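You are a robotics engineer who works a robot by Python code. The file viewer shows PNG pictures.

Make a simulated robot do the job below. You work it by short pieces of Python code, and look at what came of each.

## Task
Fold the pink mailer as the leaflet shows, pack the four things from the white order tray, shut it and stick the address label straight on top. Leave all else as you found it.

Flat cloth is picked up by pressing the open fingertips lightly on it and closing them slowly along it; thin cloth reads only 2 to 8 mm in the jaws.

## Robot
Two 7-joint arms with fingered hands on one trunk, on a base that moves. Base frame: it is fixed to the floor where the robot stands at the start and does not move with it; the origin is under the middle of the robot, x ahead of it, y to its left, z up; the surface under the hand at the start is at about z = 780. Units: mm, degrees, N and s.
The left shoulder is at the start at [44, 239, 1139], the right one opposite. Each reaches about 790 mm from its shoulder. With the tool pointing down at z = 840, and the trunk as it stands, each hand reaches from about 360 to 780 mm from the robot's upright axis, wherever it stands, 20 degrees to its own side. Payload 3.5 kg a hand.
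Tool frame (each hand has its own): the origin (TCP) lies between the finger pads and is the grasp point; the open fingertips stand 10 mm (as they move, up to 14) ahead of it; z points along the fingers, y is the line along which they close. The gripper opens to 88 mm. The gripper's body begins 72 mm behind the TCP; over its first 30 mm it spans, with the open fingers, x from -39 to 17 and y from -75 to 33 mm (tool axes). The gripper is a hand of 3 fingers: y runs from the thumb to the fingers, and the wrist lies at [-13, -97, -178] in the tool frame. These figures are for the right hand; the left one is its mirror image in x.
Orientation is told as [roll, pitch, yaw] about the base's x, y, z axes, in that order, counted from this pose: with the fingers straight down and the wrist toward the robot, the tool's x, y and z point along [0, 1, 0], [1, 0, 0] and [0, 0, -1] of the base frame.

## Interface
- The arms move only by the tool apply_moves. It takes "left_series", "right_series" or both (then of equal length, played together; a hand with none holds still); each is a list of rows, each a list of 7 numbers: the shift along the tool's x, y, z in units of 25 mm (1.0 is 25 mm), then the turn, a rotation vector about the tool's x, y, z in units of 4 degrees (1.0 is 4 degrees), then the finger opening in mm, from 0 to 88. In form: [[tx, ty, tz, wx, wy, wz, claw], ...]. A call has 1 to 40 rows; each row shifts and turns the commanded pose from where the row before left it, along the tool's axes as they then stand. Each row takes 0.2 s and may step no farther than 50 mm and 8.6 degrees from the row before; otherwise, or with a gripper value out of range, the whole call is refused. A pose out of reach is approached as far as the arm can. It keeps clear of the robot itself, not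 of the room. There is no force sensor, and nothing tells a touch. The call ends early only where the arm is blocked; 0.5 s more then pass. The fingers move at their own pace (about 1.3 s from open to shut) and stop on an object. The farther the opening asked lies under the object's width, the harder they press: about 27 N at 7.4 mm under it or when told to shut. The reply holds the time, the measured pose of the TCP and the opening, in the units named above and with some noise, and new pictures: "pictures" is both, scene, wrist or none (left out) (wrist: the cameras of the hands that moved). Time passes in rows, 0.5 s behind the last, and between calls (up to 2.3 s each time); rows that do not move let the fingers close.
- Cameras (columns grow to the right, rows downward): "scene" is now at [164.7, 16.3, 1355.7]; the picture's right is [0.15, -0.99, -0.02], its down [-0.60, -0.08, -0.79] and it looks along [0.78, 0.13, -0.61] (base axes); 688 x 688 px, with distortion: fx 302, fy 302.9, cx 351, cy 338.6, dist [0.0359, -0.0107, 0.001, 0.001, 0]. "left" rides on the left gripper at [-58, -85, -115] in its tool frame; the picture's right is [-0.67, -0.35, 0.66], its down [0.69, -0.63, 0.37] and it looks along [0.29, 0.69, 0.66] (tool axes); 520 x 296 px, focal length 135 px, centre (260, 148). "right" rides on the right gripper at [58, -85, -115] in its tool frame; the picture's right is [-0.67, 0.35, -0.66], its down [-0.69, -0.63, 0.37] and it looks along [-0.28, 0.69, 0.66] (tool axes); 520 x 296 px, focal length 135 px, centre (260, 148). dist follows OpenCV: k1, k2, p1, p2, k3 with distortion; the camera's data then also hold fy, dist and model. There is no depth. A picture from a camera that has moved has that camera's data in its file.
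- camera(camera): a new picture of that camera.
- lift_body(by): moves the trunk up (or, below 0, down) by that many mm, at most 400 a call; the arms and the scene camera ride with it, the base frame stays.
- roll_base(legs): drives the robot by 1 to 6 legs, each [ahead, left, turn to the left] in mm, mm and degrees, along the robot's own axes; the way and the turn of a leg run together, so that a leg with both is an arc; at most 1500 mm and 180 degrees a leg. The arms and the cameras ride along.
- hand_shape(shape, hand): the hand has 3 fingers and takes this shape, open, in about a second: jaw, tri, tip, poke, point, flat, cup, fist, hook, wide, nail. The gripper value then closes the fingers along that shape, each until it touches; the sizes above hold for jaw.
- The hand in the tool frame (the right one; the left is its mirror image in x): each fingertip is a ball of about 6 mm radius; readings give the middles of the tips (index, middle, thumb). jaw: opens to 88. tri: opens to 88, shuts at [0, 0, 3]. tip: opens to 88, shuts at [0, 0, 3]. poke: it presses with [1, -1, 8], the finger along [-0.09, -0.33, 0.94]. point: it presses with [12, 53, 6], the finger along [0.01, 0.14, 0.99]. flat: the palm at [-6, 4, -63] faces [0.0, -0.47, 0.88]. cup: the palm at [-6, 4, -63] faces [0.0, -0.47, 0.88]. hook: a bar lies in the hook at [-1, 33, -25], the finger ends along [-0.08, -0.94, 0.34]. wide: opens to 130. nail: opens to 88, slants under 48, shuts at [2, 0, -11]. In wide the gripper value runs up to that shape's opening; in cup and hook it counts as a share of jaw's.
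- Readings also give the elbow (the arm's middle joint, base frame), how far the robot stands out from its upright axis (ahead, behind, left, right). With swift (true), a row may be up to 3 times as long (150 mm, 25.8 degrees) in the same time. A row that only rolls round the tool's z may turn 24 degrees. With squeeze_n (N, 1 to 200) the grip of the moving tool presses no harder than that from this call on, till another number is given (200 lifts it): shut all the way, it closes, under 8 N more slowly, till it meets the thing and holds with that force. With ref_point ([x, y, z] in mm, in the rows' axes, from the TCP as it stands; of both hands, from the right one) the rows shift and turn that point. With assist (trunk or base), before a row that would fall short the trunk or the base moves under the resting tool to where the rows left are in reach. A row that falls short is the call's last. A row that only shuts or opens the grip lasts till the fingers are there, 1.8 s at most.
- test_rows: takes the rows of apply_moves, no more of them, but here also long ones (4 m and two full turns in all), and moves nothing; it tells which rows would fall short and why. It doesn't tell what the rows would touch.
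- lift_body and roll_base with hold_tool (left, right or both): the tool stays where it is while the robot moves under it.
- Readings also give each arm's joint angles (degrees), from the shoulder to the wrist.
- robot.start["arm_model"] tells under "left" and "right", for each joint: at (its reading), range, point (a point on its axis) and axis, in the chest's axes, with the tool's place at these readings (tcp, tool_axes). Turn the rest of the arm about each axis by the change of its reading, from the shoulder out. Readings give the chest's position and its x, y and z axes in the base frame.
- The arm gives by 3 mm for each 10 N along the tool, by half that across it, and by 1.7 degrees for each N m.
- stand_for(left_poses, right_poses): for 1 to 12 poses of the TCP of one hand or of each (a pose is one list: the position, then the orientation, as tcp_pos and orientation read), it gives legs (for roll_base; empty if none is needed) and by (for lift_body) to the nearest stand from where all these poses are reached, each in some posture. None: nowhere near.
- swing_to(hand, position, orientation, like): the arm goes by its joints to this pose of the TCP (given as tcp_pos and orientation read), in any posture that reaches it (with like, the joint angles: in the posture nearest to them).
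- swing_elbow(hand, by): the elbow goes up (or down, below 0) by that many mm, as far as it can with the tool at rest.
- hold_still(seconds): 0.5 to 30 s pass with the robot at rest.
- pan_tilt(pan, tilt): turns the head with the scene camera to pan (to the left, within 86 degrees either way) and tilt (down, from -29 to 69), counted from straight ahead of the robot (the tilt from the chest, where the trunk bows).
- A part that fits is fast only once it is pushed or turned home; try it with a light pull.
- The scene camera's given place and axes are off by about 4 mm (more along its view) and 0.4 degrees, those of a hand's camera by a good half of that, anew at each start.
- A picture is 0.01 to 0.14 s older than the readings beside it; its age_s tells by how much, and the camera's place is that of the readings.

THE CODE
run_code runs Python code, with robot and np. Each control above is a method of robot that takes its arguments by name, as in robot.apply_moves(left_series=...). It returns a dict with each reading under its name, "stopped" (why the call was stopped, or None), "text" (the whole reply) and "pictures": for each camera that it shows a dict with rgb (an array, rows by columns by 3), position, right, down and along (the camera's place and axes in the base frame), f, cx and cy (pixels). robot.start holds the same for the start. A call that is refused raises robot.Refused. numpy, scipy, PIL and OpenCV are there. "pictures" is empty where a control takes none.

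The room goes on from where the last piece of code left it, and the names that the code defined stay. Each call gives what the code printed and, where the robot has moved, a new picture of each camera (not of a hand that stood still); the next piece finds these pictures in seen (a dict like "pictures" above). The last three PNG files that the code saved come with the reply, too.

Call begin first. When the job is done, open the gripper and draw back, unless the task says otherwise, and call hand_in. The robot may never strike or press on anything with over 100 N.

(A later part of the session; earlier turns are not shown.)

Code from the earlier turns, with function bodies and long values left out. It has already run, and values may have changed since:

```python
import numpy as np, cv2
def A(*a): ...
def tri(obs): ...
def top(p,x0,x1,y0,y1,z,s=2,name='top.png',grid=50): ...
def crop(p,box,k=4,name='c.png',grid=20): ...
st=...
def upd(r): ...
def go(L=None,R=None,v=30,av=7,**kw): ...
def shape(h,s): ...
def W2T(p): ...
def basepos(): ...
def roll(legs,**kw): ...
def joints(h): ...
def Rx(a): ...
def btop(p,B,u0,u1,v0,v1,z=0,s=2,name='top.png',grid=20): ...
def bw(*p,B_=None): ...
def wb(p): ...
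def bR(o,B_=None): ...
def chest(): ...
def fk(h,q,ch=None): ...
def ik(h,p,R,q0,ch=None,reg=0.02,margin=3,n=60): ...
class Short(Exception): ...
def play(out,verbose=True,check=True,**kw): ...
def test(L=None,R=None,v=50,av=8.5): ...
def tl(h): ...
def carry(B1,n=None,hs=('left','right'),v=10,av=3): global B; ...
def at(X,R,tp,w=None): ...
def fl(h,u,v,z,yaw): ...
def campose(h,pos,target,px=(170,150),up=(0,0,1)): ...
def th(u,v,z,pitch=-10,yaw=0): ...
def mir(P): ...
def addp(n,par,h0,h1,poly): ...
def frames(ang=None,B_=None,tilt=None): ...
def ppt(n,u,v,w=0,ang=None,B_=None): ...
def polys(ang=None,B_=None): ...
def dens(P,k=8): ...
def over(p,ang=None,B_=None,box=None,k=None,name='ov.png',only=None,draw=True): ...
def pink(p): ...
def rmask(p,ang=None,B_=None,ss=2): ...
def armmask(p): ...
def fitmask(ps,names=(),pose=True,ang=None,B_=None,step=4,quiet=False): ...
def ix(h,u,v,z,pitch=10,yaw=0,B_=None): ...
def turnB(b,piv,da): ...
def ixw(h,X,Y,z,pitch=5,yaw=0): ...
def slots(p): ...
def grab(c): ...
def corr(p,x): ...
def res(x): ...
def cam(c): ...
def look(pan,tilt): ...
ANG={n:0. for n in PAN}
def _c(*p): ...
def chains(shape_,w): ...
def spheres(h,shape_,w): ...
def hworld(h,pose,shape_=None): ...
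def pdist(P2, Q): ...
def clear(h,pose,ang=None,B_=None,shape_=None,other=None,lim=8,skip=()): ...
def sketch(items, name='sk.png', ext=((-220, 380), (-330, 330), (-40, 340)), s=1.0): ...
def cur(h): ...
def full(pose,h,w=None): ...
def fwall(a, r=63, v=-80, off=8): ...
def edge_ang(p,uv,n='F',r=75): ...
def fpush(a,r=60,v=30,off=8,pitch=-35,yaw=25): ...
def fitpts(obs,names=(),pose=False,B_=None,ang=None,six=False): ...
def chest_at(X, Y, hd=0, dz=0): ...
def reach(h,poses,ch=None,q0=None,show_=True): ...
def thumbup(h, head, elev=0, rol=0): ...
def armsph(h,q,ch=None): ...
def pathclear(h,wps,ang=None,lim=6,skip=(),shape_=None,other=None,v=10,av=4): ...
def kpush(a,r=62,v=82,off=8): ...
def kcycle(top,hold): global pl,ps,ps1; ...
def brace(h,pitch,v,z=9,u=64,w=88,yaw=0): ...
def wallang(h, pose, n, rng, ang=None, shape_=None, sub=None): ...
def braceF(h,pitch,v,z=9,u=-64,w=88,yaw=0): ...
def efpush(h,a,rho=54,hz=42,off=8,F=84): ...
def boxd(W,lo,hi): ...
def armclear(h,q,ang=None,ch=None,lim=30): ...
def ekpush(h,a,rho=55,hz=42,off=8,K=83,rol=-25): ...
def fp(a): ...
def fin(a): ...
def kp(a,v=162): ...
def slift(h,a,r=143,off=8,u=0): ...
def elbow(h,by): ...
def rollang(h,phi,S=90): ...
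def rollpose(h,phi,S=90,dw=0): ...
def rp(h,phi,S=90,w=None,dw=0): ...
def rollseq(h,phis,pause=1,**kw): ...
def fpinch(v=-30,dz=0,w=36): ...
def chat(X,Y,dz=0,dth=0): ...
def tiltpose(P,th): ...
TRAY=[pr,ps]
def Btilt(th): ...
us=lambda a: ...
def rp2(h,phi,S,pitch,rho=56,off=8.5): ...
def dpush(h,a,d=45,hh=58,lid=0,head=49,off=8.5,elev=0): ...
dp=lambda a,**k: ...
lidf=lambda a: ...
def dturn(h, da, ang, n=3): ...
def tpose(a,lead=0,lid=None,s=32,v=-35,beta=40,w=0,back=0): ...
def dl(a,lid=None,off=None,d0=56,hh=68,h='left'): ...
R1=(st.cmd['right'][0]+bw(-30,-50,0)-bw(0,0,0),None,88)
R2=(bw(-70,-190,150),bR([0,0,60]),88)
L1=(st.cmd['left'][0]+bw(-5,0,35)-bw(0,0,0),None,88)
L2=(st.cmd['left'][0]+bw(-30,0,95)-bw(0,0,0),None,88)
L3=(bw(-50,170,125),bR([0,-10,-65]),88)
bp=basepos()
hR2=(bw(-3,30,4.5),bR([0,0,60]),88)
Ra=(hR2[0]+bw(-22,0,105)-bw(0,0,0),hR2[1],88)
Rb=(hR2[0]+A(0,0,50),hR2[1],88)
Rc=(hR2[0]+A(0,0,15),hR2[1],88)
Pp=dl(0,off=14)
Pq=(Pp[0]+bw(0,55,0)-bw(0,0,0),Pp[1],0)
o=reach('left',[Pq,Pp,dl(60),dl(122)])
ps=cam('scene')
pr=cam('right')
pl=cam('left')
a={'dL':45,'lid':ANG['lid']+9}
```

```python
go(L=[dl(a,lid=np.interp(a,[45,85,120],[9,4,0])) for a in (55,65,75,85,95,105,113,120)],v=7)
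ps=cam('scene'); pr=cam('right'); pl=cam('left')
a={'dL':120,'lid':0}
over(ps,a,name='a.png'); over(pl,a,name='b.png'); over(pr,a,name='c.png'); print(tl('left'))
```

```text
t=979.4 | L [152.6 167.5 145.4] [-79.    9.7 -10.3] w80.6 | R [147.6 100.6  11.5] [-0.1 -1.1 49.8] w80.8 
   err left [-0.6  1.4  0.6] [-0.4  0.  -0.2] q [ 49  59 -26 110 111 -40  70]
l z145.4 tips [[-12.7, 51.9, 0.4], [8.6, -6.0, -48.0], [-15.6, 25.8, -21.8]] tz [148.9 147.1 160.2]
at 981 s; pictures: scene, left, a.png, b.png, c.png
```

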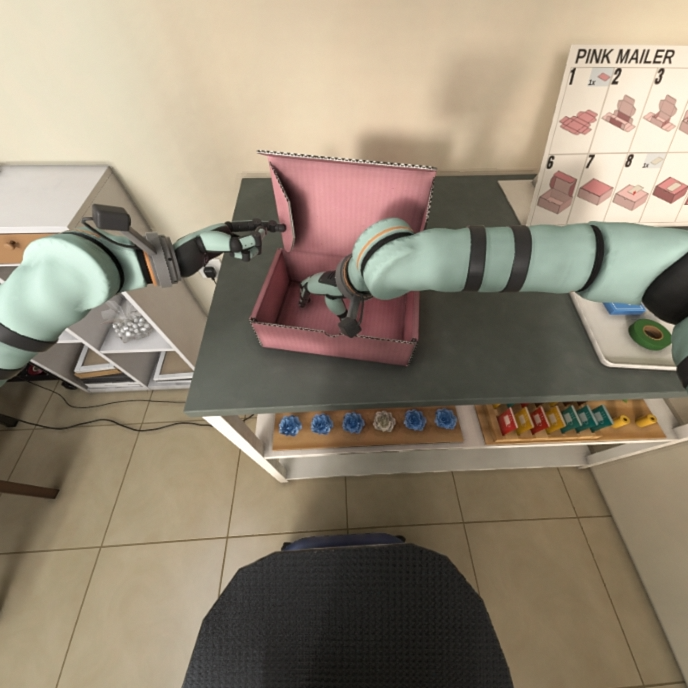

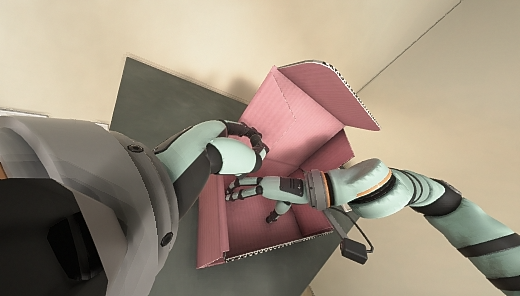

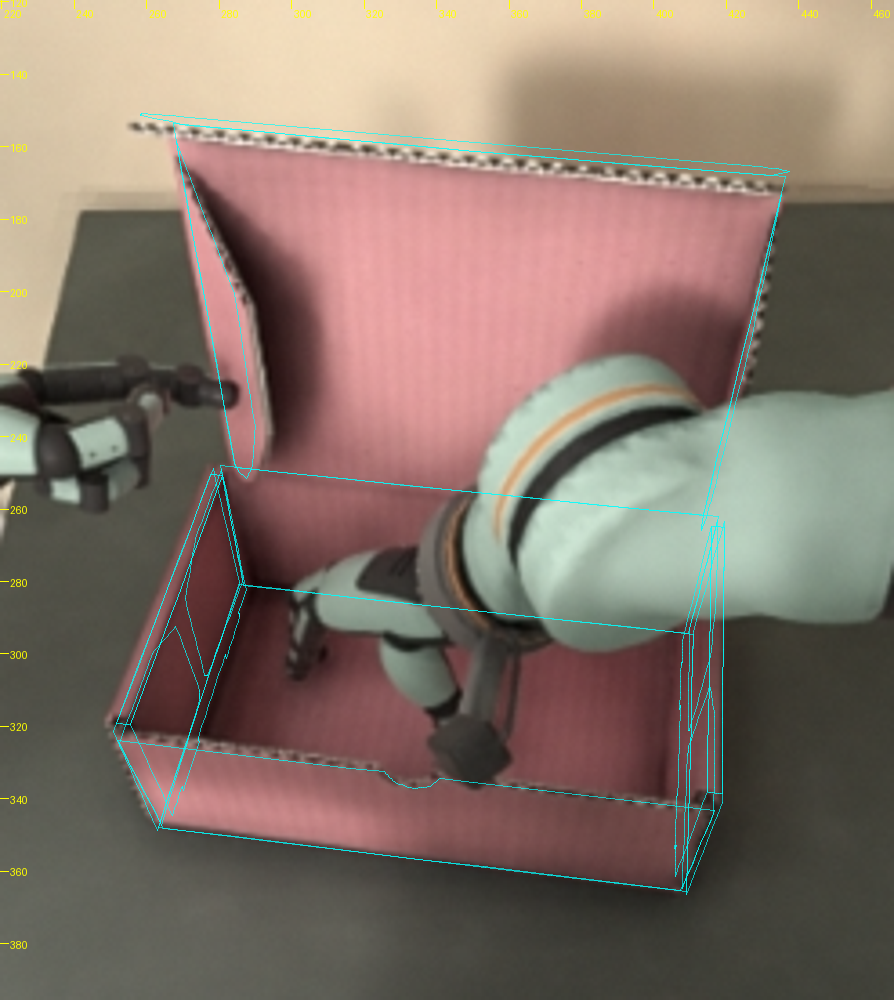

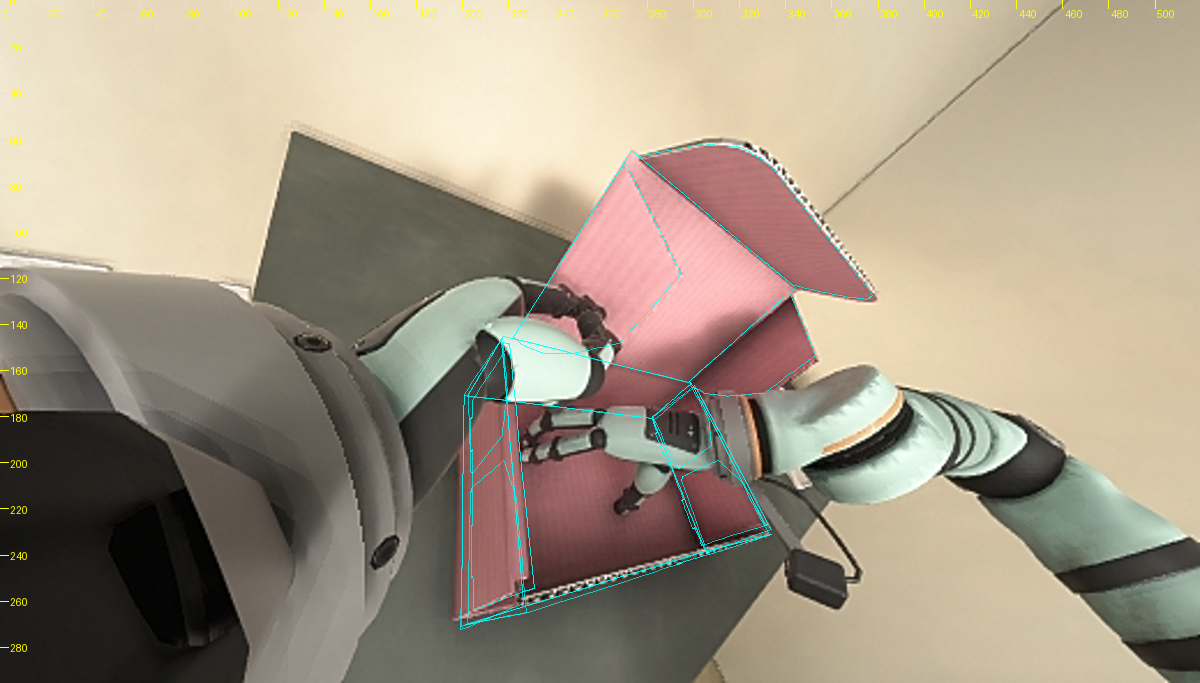

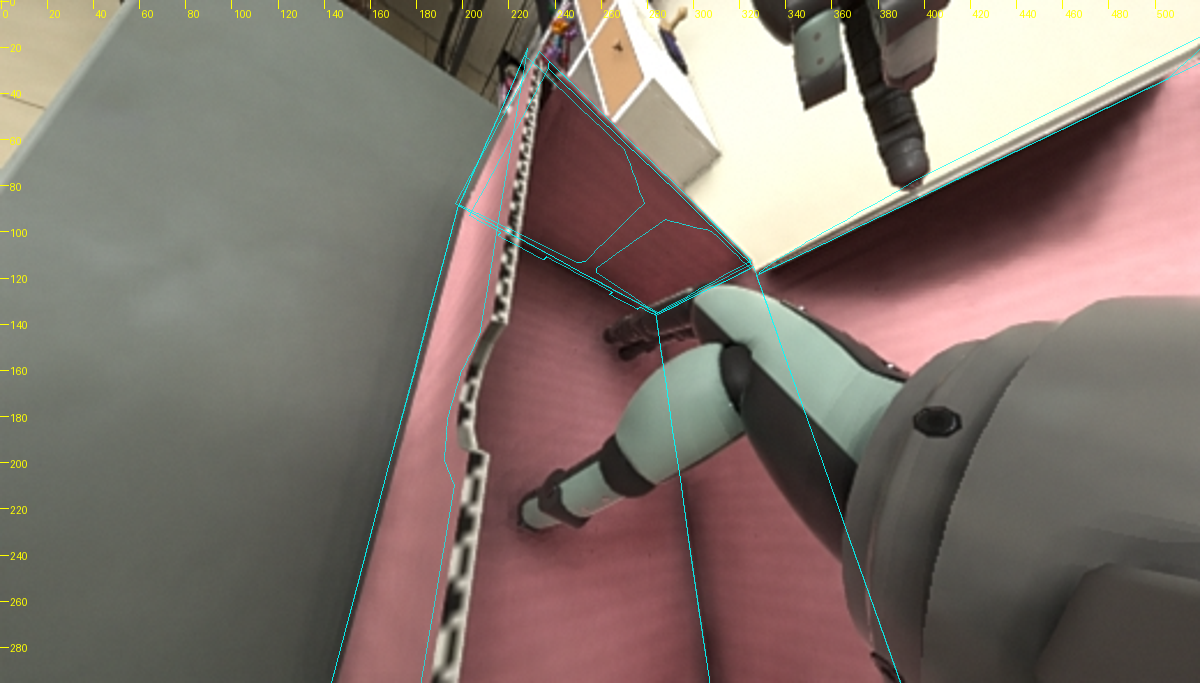

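```python
upd(robot.hold_still(seconds=1.5))
wps=[dl(a,lid=1) for a in (110,98,86,74)]
wps.append((wps[-1][0]+bw(0,40,0)-bw(0,0,0),wps[-1][1],0))
go(L=wps,v=12)
upd(robot.hold_still(seconds=1))
ps=cam('scene'); pr=cam('right'); pl=cam('left')
a={'dL':95,'lid':1}
over(ps,a,name='a.png'); over(pl,a,name='b.png'); over(pr,a,name='c.png');
```

```text
t=988.1 | L [160.7 240.5 145.5] [-79.    9.9 -10.5] w0.0 | R [148.1 100.8  11.2] [-0.  -1.2 49.8] w80.9 
   err left [ 0.8 -1.4  1.1] [-0.4  0.2 -0.4] q [ 42  62 -16 104 129 -50  56]
at 989 s; pictures: scene, right, left, a.png, b.png, c.png
```

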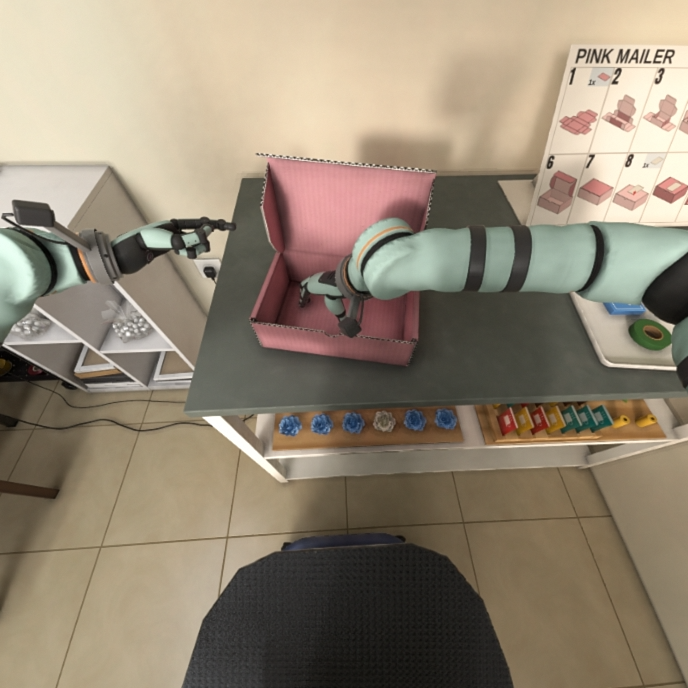

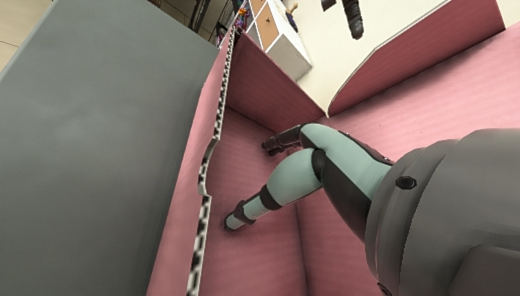

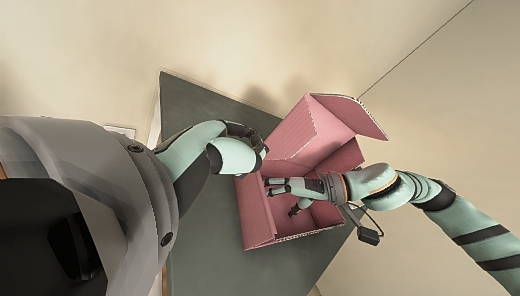

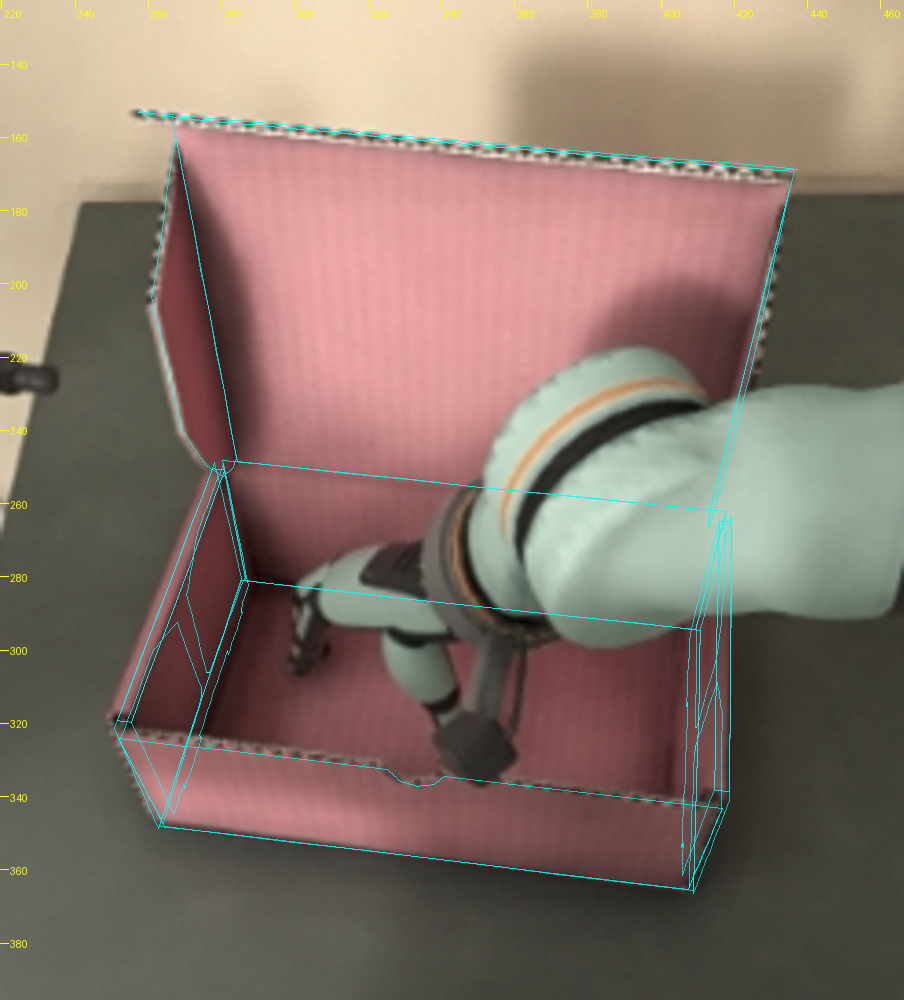

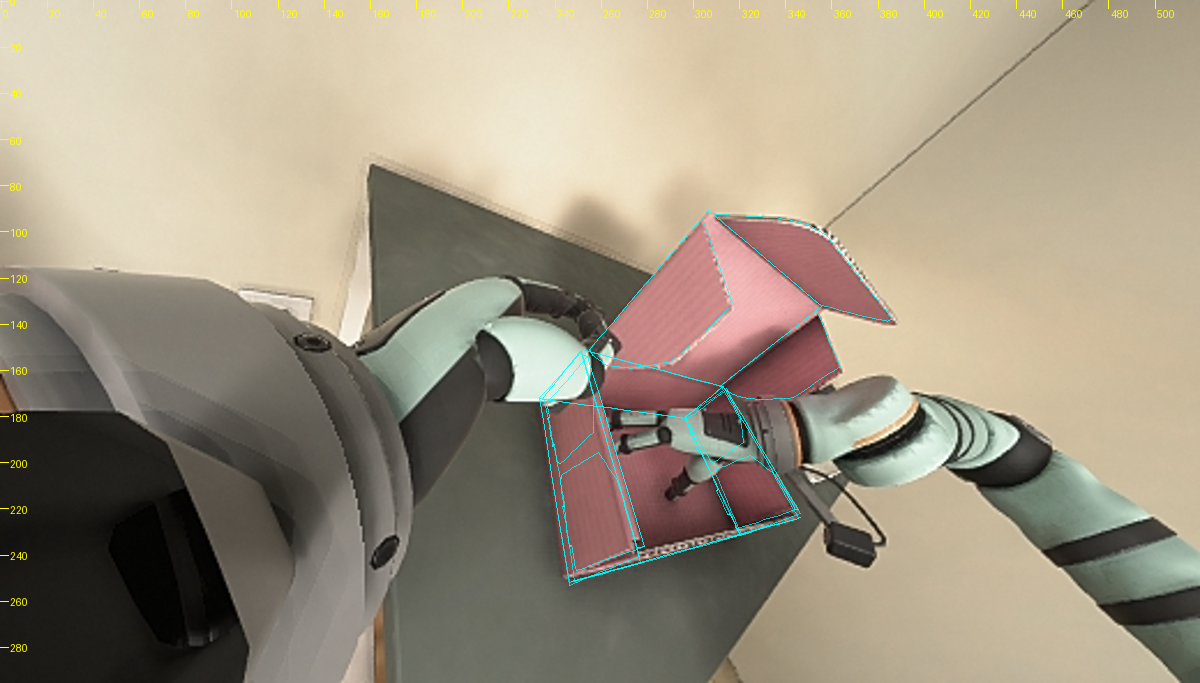

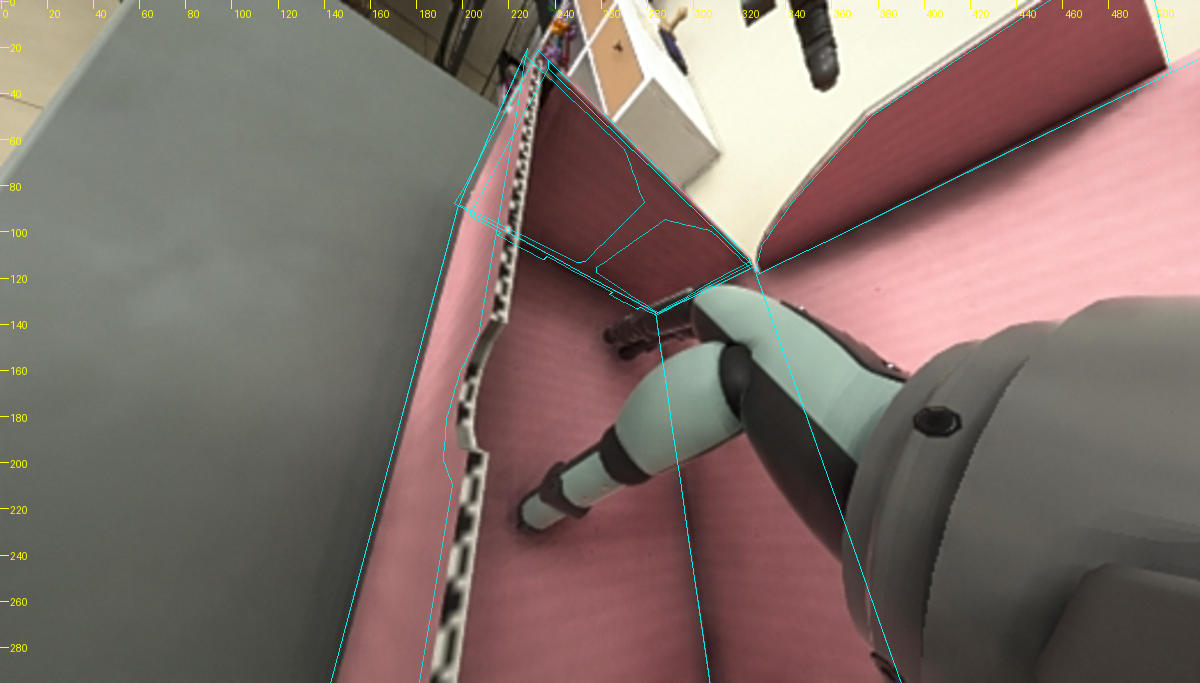

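```python
ANG.update(dL=95,dR=96,lid=1.5,tuck=65)
Rout=(bw(-70,-60,160),bR([0,0,50]),88)
print(pathclear('right',[Rb,Ra,Rout],lim=20,skip=('base',)))
go(R=[Rb,Ra,Rout],v=20,verbose=False)
go(L=[(st.cmd['left'][0]+A(-60,50,20),None,0)],verbose=False)
shape('left','jaw')
Lp=(A(20,330,190),[0,-15,-50],60)
o=reach('left',[Lp]); 
go(L=[Lp],v=25,av=6)
Rp=(A(60,-60,190),[0,-10,45],88)
o=reach('right',[Rp]);
go(R=[Rp])
print(W2T(st.r['right_elbow']),W2T(st.r['left_elbow']))
```

```text
{}
   l [ 16  79  28 134 124 -78  20] e0 elbow [-247.  613.  198.] wrist [-32. 412. 303.]
t=998.8 | L [ 18.5 330.5 190. ] [ -0.2 -15.2 -49.9] w60.2 | R [ 65.   23.9 160. ] [ 0.1 -0.1 39.9] w87.8 
   err left [-1.5  0.5  0. ] [-0.3  0.  -0. ] q [ 16  79  29 135 124 -77  20]
   r [102  92 -67 137 100 -54  48] e0 elbow [-149. -415.  347.] wrist [   8. -130.  311.]
t=1000.1 | L [ 19.8 330.2 190.5] [ -0.3 -15.2 -49.9] w61.6 | R [ 60.4 -60.  189.1] [ -0.2 -10.2  44.9] w87.8 
   err right [ 0.4  0.  -0.9] [ 0.  -0.3 -0.1] q [102  93 -67 138 100 -54  48]
[-154.7 -415.5  348.6] [-249.2  613.5  200.1]
at 1000 s; pictures: scene, right, left
```

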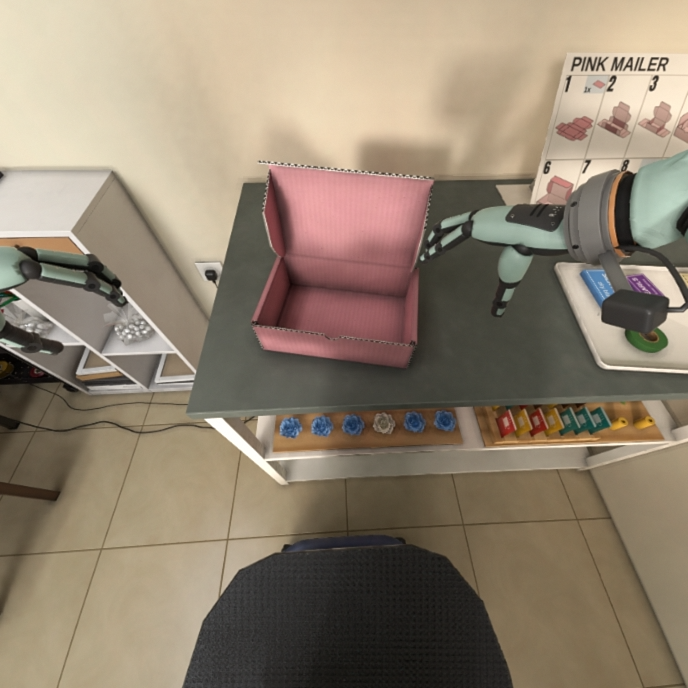

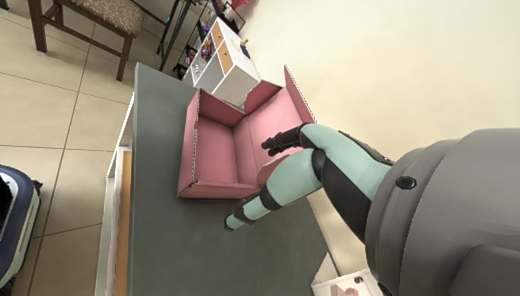

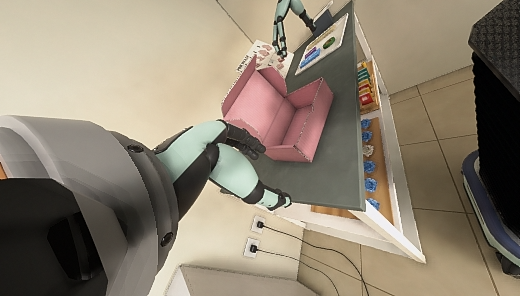

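```python
bp=basepos()
r=roll([[-400-bp[0],-130-bp[1],-bp[2]]])
elbow('right',-200)
print(armclear('right',joints('right'),lim=80))
ps=look(-45,33)
crop(ps,(150,200,600,560),2.6,'a.png'); print(ps['position'])
```

```text
t=1002.1 | L [ 12.9 120.5 190.8] [ -0.1 -15.3 -50.3] w61.6 | R [  52.  -271.8  190.9] [ -0.2 -10.3  44.6] w87.8 
base [-402.5 -123.7    0. ]
elbow right [ -87.4 -561.8  145.8] [  59.2   52.7   -4.6  135.3  111.7 -115.2   63.8]
{}
[-199.4 -189.8  454.2]
at 1005 s; pictures: scene, right, left, a.png
```

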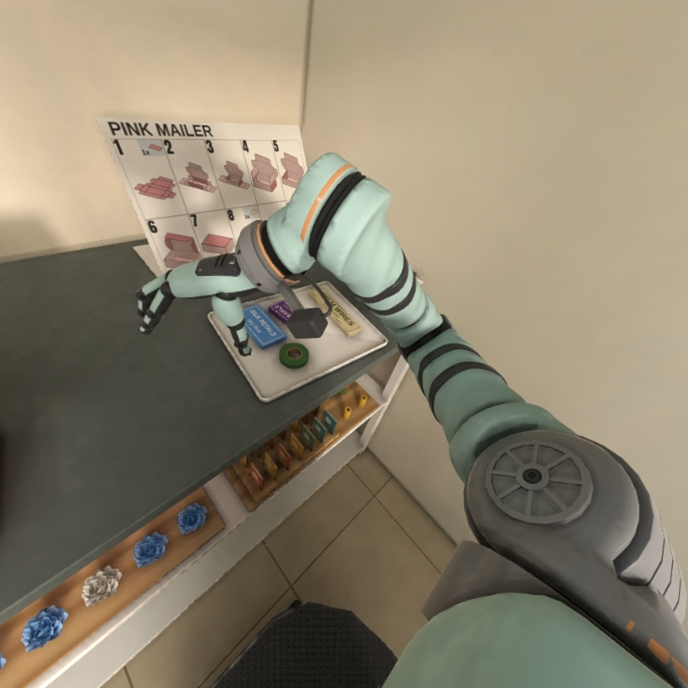

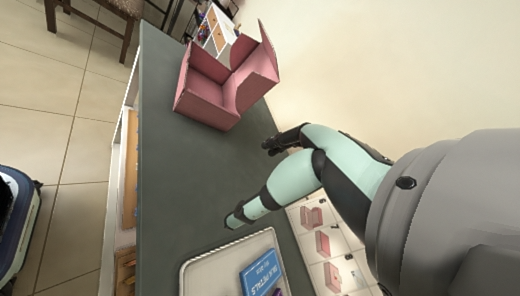

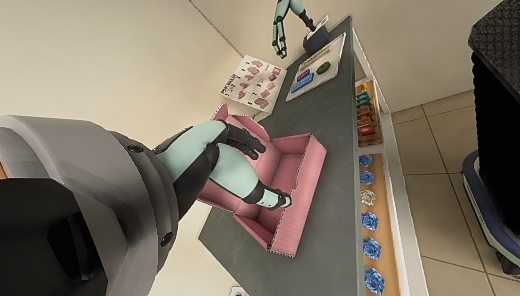

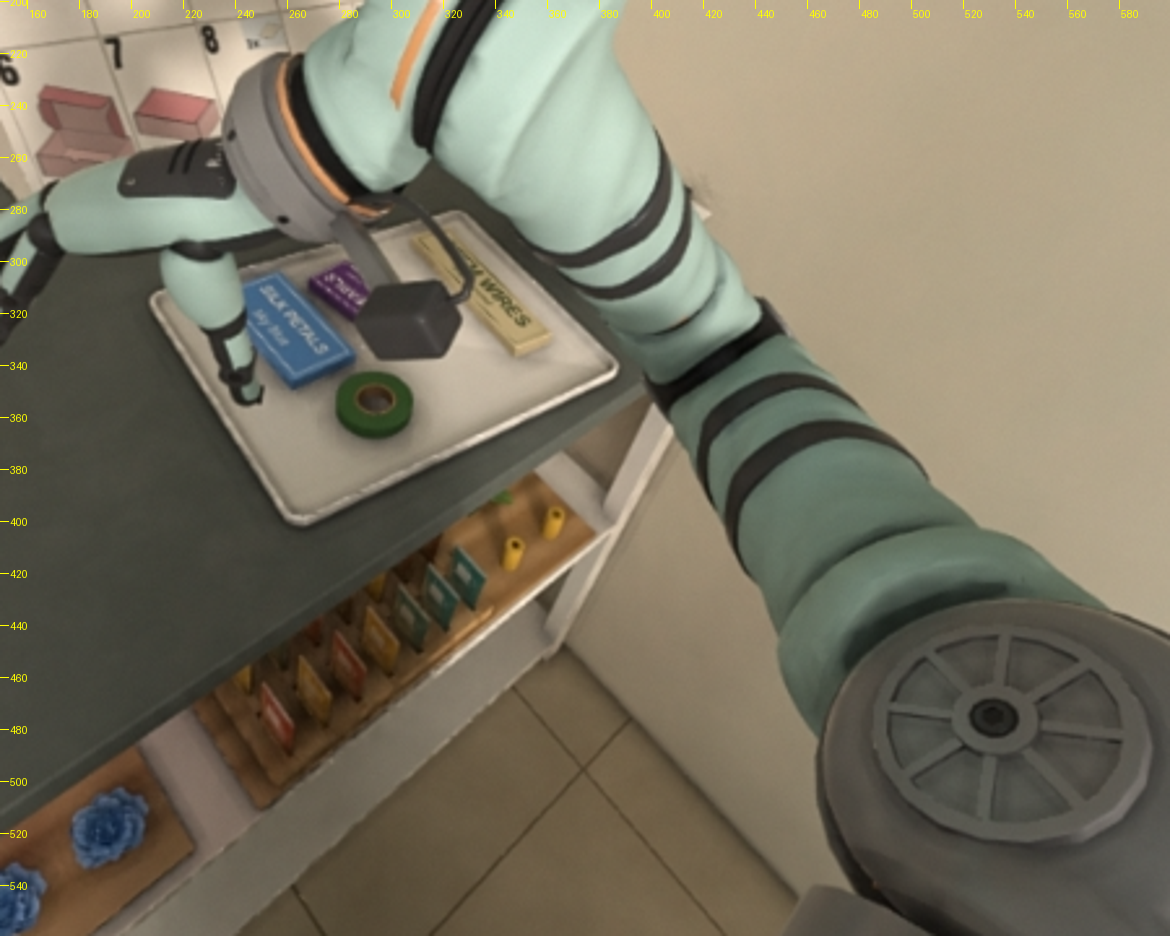

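```python
TRAY.append(ps)
P1=(A(110,-440,150),[0,-20,10],88); P2=(A(130,-520,150),[0,-25,-25],88)
o=reach('right',[P1,P2]); print([armclear('right',q,lim=80) for q,e in o])
```

```text
r [  33   45   20  133   83 -112   54] e0 elbow [-185. -574.   57.] wrist [   8. -471.  254.]
   r [  34   43   15  132   56 -123   77] e0 elbow [-178. -564.   50.] wrist [  21. -483.  244.]
[{}, {}]
at 1005 s; pictures: none, as the robot has not moved
```

```python
go(R=[P1],v=25); pr1=cam('right'); print(W2T(st.r['right_elbow']))
go(R=[P2],v=25); pr2=cam('right'); print(W2T(st.r['right_elbow']))
ps=cam('scene')
TRAY+=[pr1,pr2,ps]
crop(pr1,(0,0,520,296),2.3,'a.png'); crop(pr2,(0,0,520,296),2.3,'b.png');
```

```text
t=1007.4 | L [ 13.3 121.8 189.8] [ -0.2 -15.3 -50.4] w61.6 | R [ 108.4 -439.6  150. ] [  0.2 -20.1   9.9] w87.8 
   err right [-1.6  0.4  0. ] [ 0.2 -0.1  0. ] q [  32   46   20  134   84 -112   55]
[-188.3 -573.7   59.5]
t=1009.1 | L [ 13.2 121.8 189.8] [ -0.2 -15.3 -50.4] w61.6 | R [ 129.8 -518.3  149.7] [ -0.2 -25.2 -25. ] w87.8 
   err right [-0.2  1.7 -0.3] [-0.2 -0.1 -0. ] q [  34   43   15  132   56 -123   77]
[-178.8 -561.6   51. ]
at 1009 s; pictures: scene, right, a.png, b.png
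```

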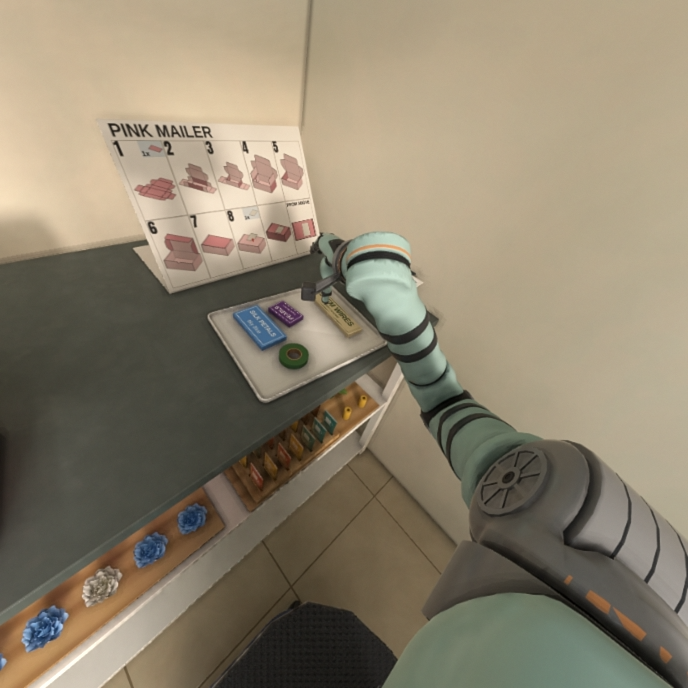

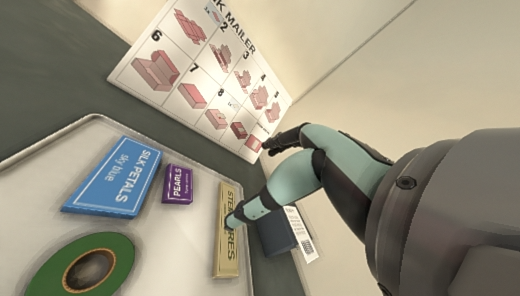

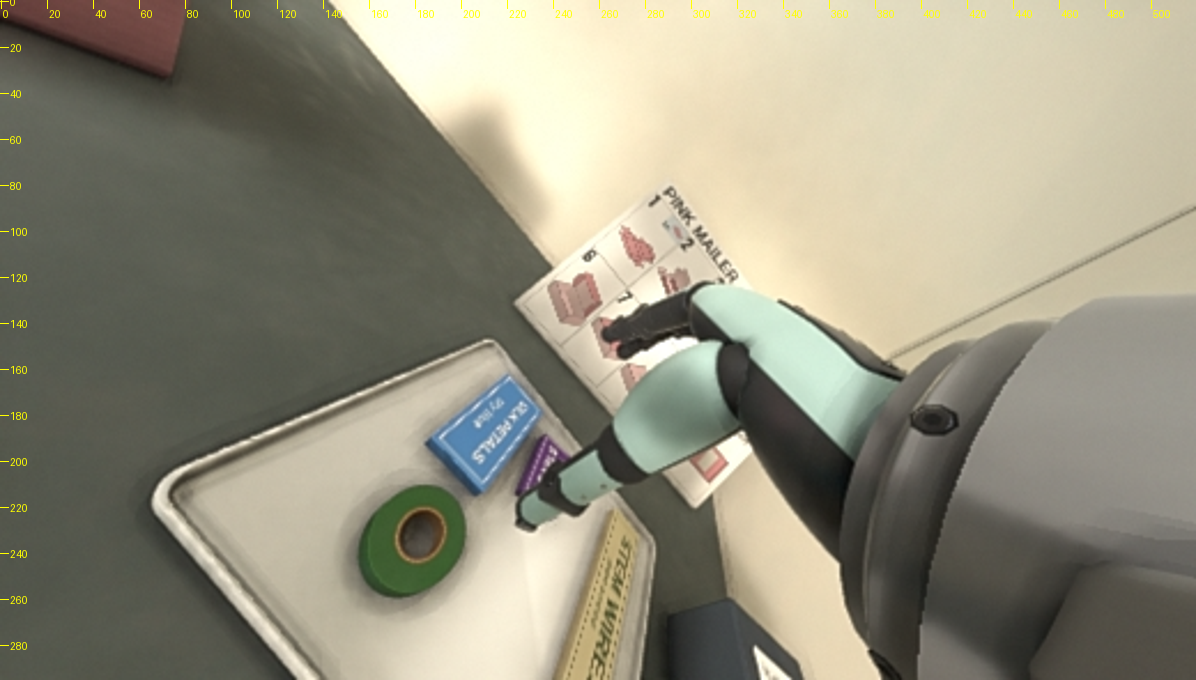

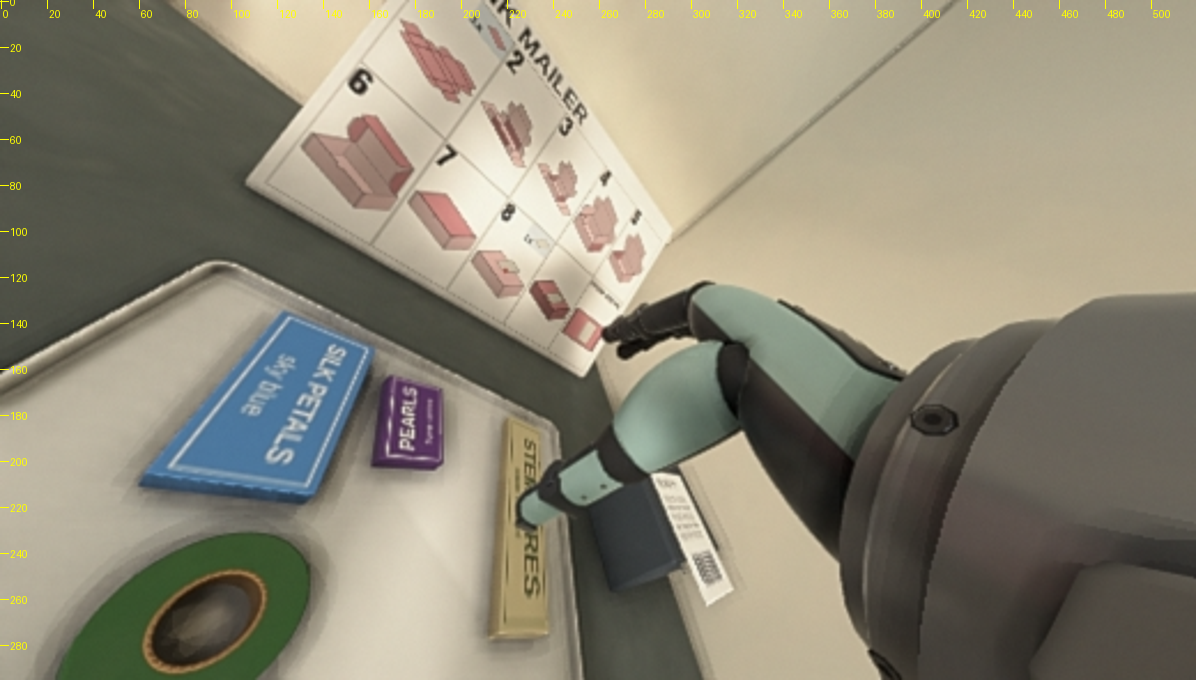

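```python
crop(ps,(215,275,385,385),7,'a.png',grid=10); crop(pr1,(145,150,305,296),7,'b.png',grid=10); crop(pr2,(20,125,330,296),4,'c.png',grid=10);
```

```text
at 1009 s; pictures: a.png, b.png, c.png
```

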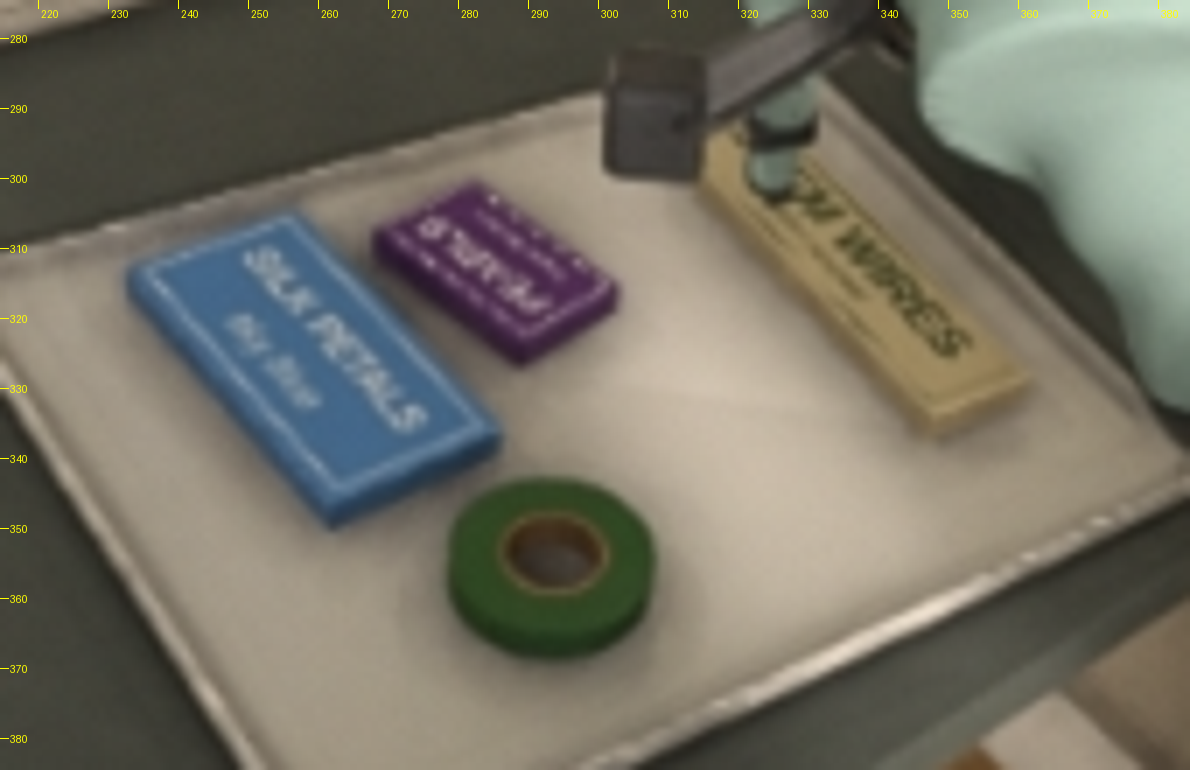

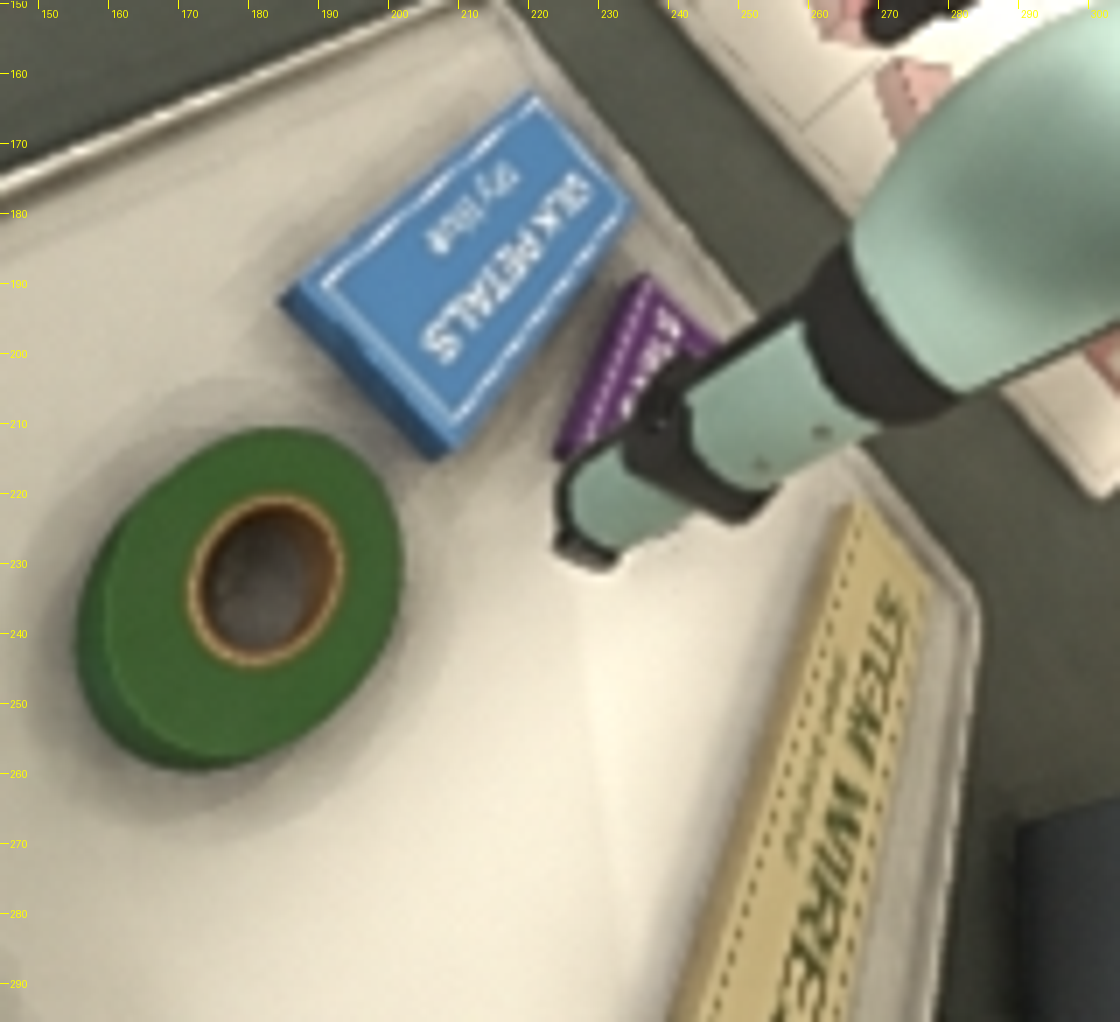

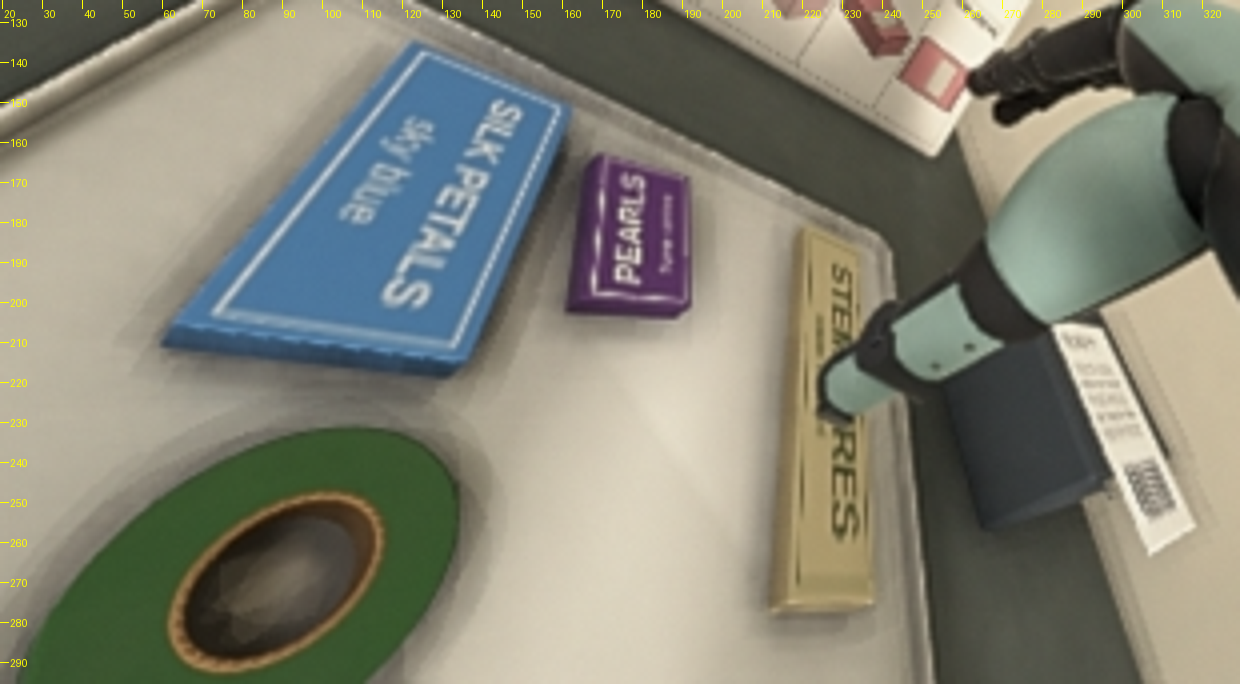

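```python
def T3(name,*obs):
    X,e=tri(list(obs)); print(name,X,'res',np.abs(e).max()); return X
bA=T3('blue FL',(ps,(233,312.5)),(pr1,(220.5,162.3)),(pr2,(123,134.5)))
bB=T3('blue FR',(ps,(256.5,304.5)),(pr1,(235.5,179)),(pr2,(162.5,151)))
bC=T3('blue NR',(ps,(286,336.5)),(pr1,(209.5,212)),(pr2,(136,214.5)))
bD=T3('blue NL',(ps,(262,346.5)),(pr1,(187.3,189.7)),(pr2,(63,205.5)))
T3('blue NL bot',(ps,(261.5,350)),(pr1,(184,192.7)),(pr2,(59.5,211)))
T3('blue NR bot',(ps,(285.5,339.5)),(pr1,(206,215.7)),(pr2,(132.5,219)))
pA=T3('pur FL',(ps,(268,307.5)),(pr1,(237.5,188.5)),(pr2,(170,163)))
pB=T3('pur FR',(ps,(282,300.3)),(pr2,(192,169)))
pC=T3('pur NR',(ps,(303,315)),(pr2,(192.5,200.5)))
pD=T3('pur NL',(ps,(289,323)),(pr2,(165.5,200)))
T3('pur NL bot',(ps,(288.5,327)),(pr1,(223.5,215)),(pr2,(160.7,202.5)))
yD=T3('yel NL',(ps,(347.5,334)),(pr2,(214.5,276)))
yC=T3('yel NR',(ps,(362,328)),(pr2,(238,275)))
yA=T3('yel FL',(pr1,(267.5,221)),(pr2,(220,181.5)))
yB=T3('yel FR',(pr1,(277.3,235)),(pr2,(233.5,186)))
T3('yel NL bot',(ps,(347,337)),(pr2,(211.5,277.5)))
tC=T3('tape',(ps,(293.7,353.5)),(pr1,(182.3,232.3)),(pr2,(88,270)))
top(pr2,30,300,-680,-340,14,3,'a.png',grid=20); top(pr1,30,300,-680,-340,14,3,'b.png',grid=20); top(ps,30,300,-680,-340,14,3,'c.png',grid=20);
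```

```text
blue FL [ 246.2 -407.2   16.2] res 0.5
blue FR [ 248.3 -461.9   13.3] res 0.5
blue NR [ 136.9 -458.3   15.6] res 1.6
blue NL [ 137.1 -404.7   16.5] res 1.0
blue NL bot [ 137.7 -404.7    5.3] res 1.5
blue NR bot [ 137.4 -459.6    4. ] res 1.3
pur FL [ 230.4 -479.    12.1] res 0.8
pur FR [ 244.2 -524.9    2.1] res 0.5
pur NR [ 165.3 -522.7   20. ] res 0.4
pur NL [ 159.8 -484.1   18.8] res 1.5
pur NL bot [ 162.3 -484.9    5. ] res 0.9
yel NL [  69.3 -563.6   22. ] res 0.6
yel NR [  65.9 -605.1   21.1] res 0.3
yel FL [ 215.5 -576.4   26.2] res 0.7
yel FR [ 257.7 -661.   -18.2] res 0.4
yel NL bot [  69.9 -566.1   11.5] res 0.1
tape [  88.3 -442.1   19.3] res 1.0
at 1009 s; pictures: a.png, b.png, c.png
```

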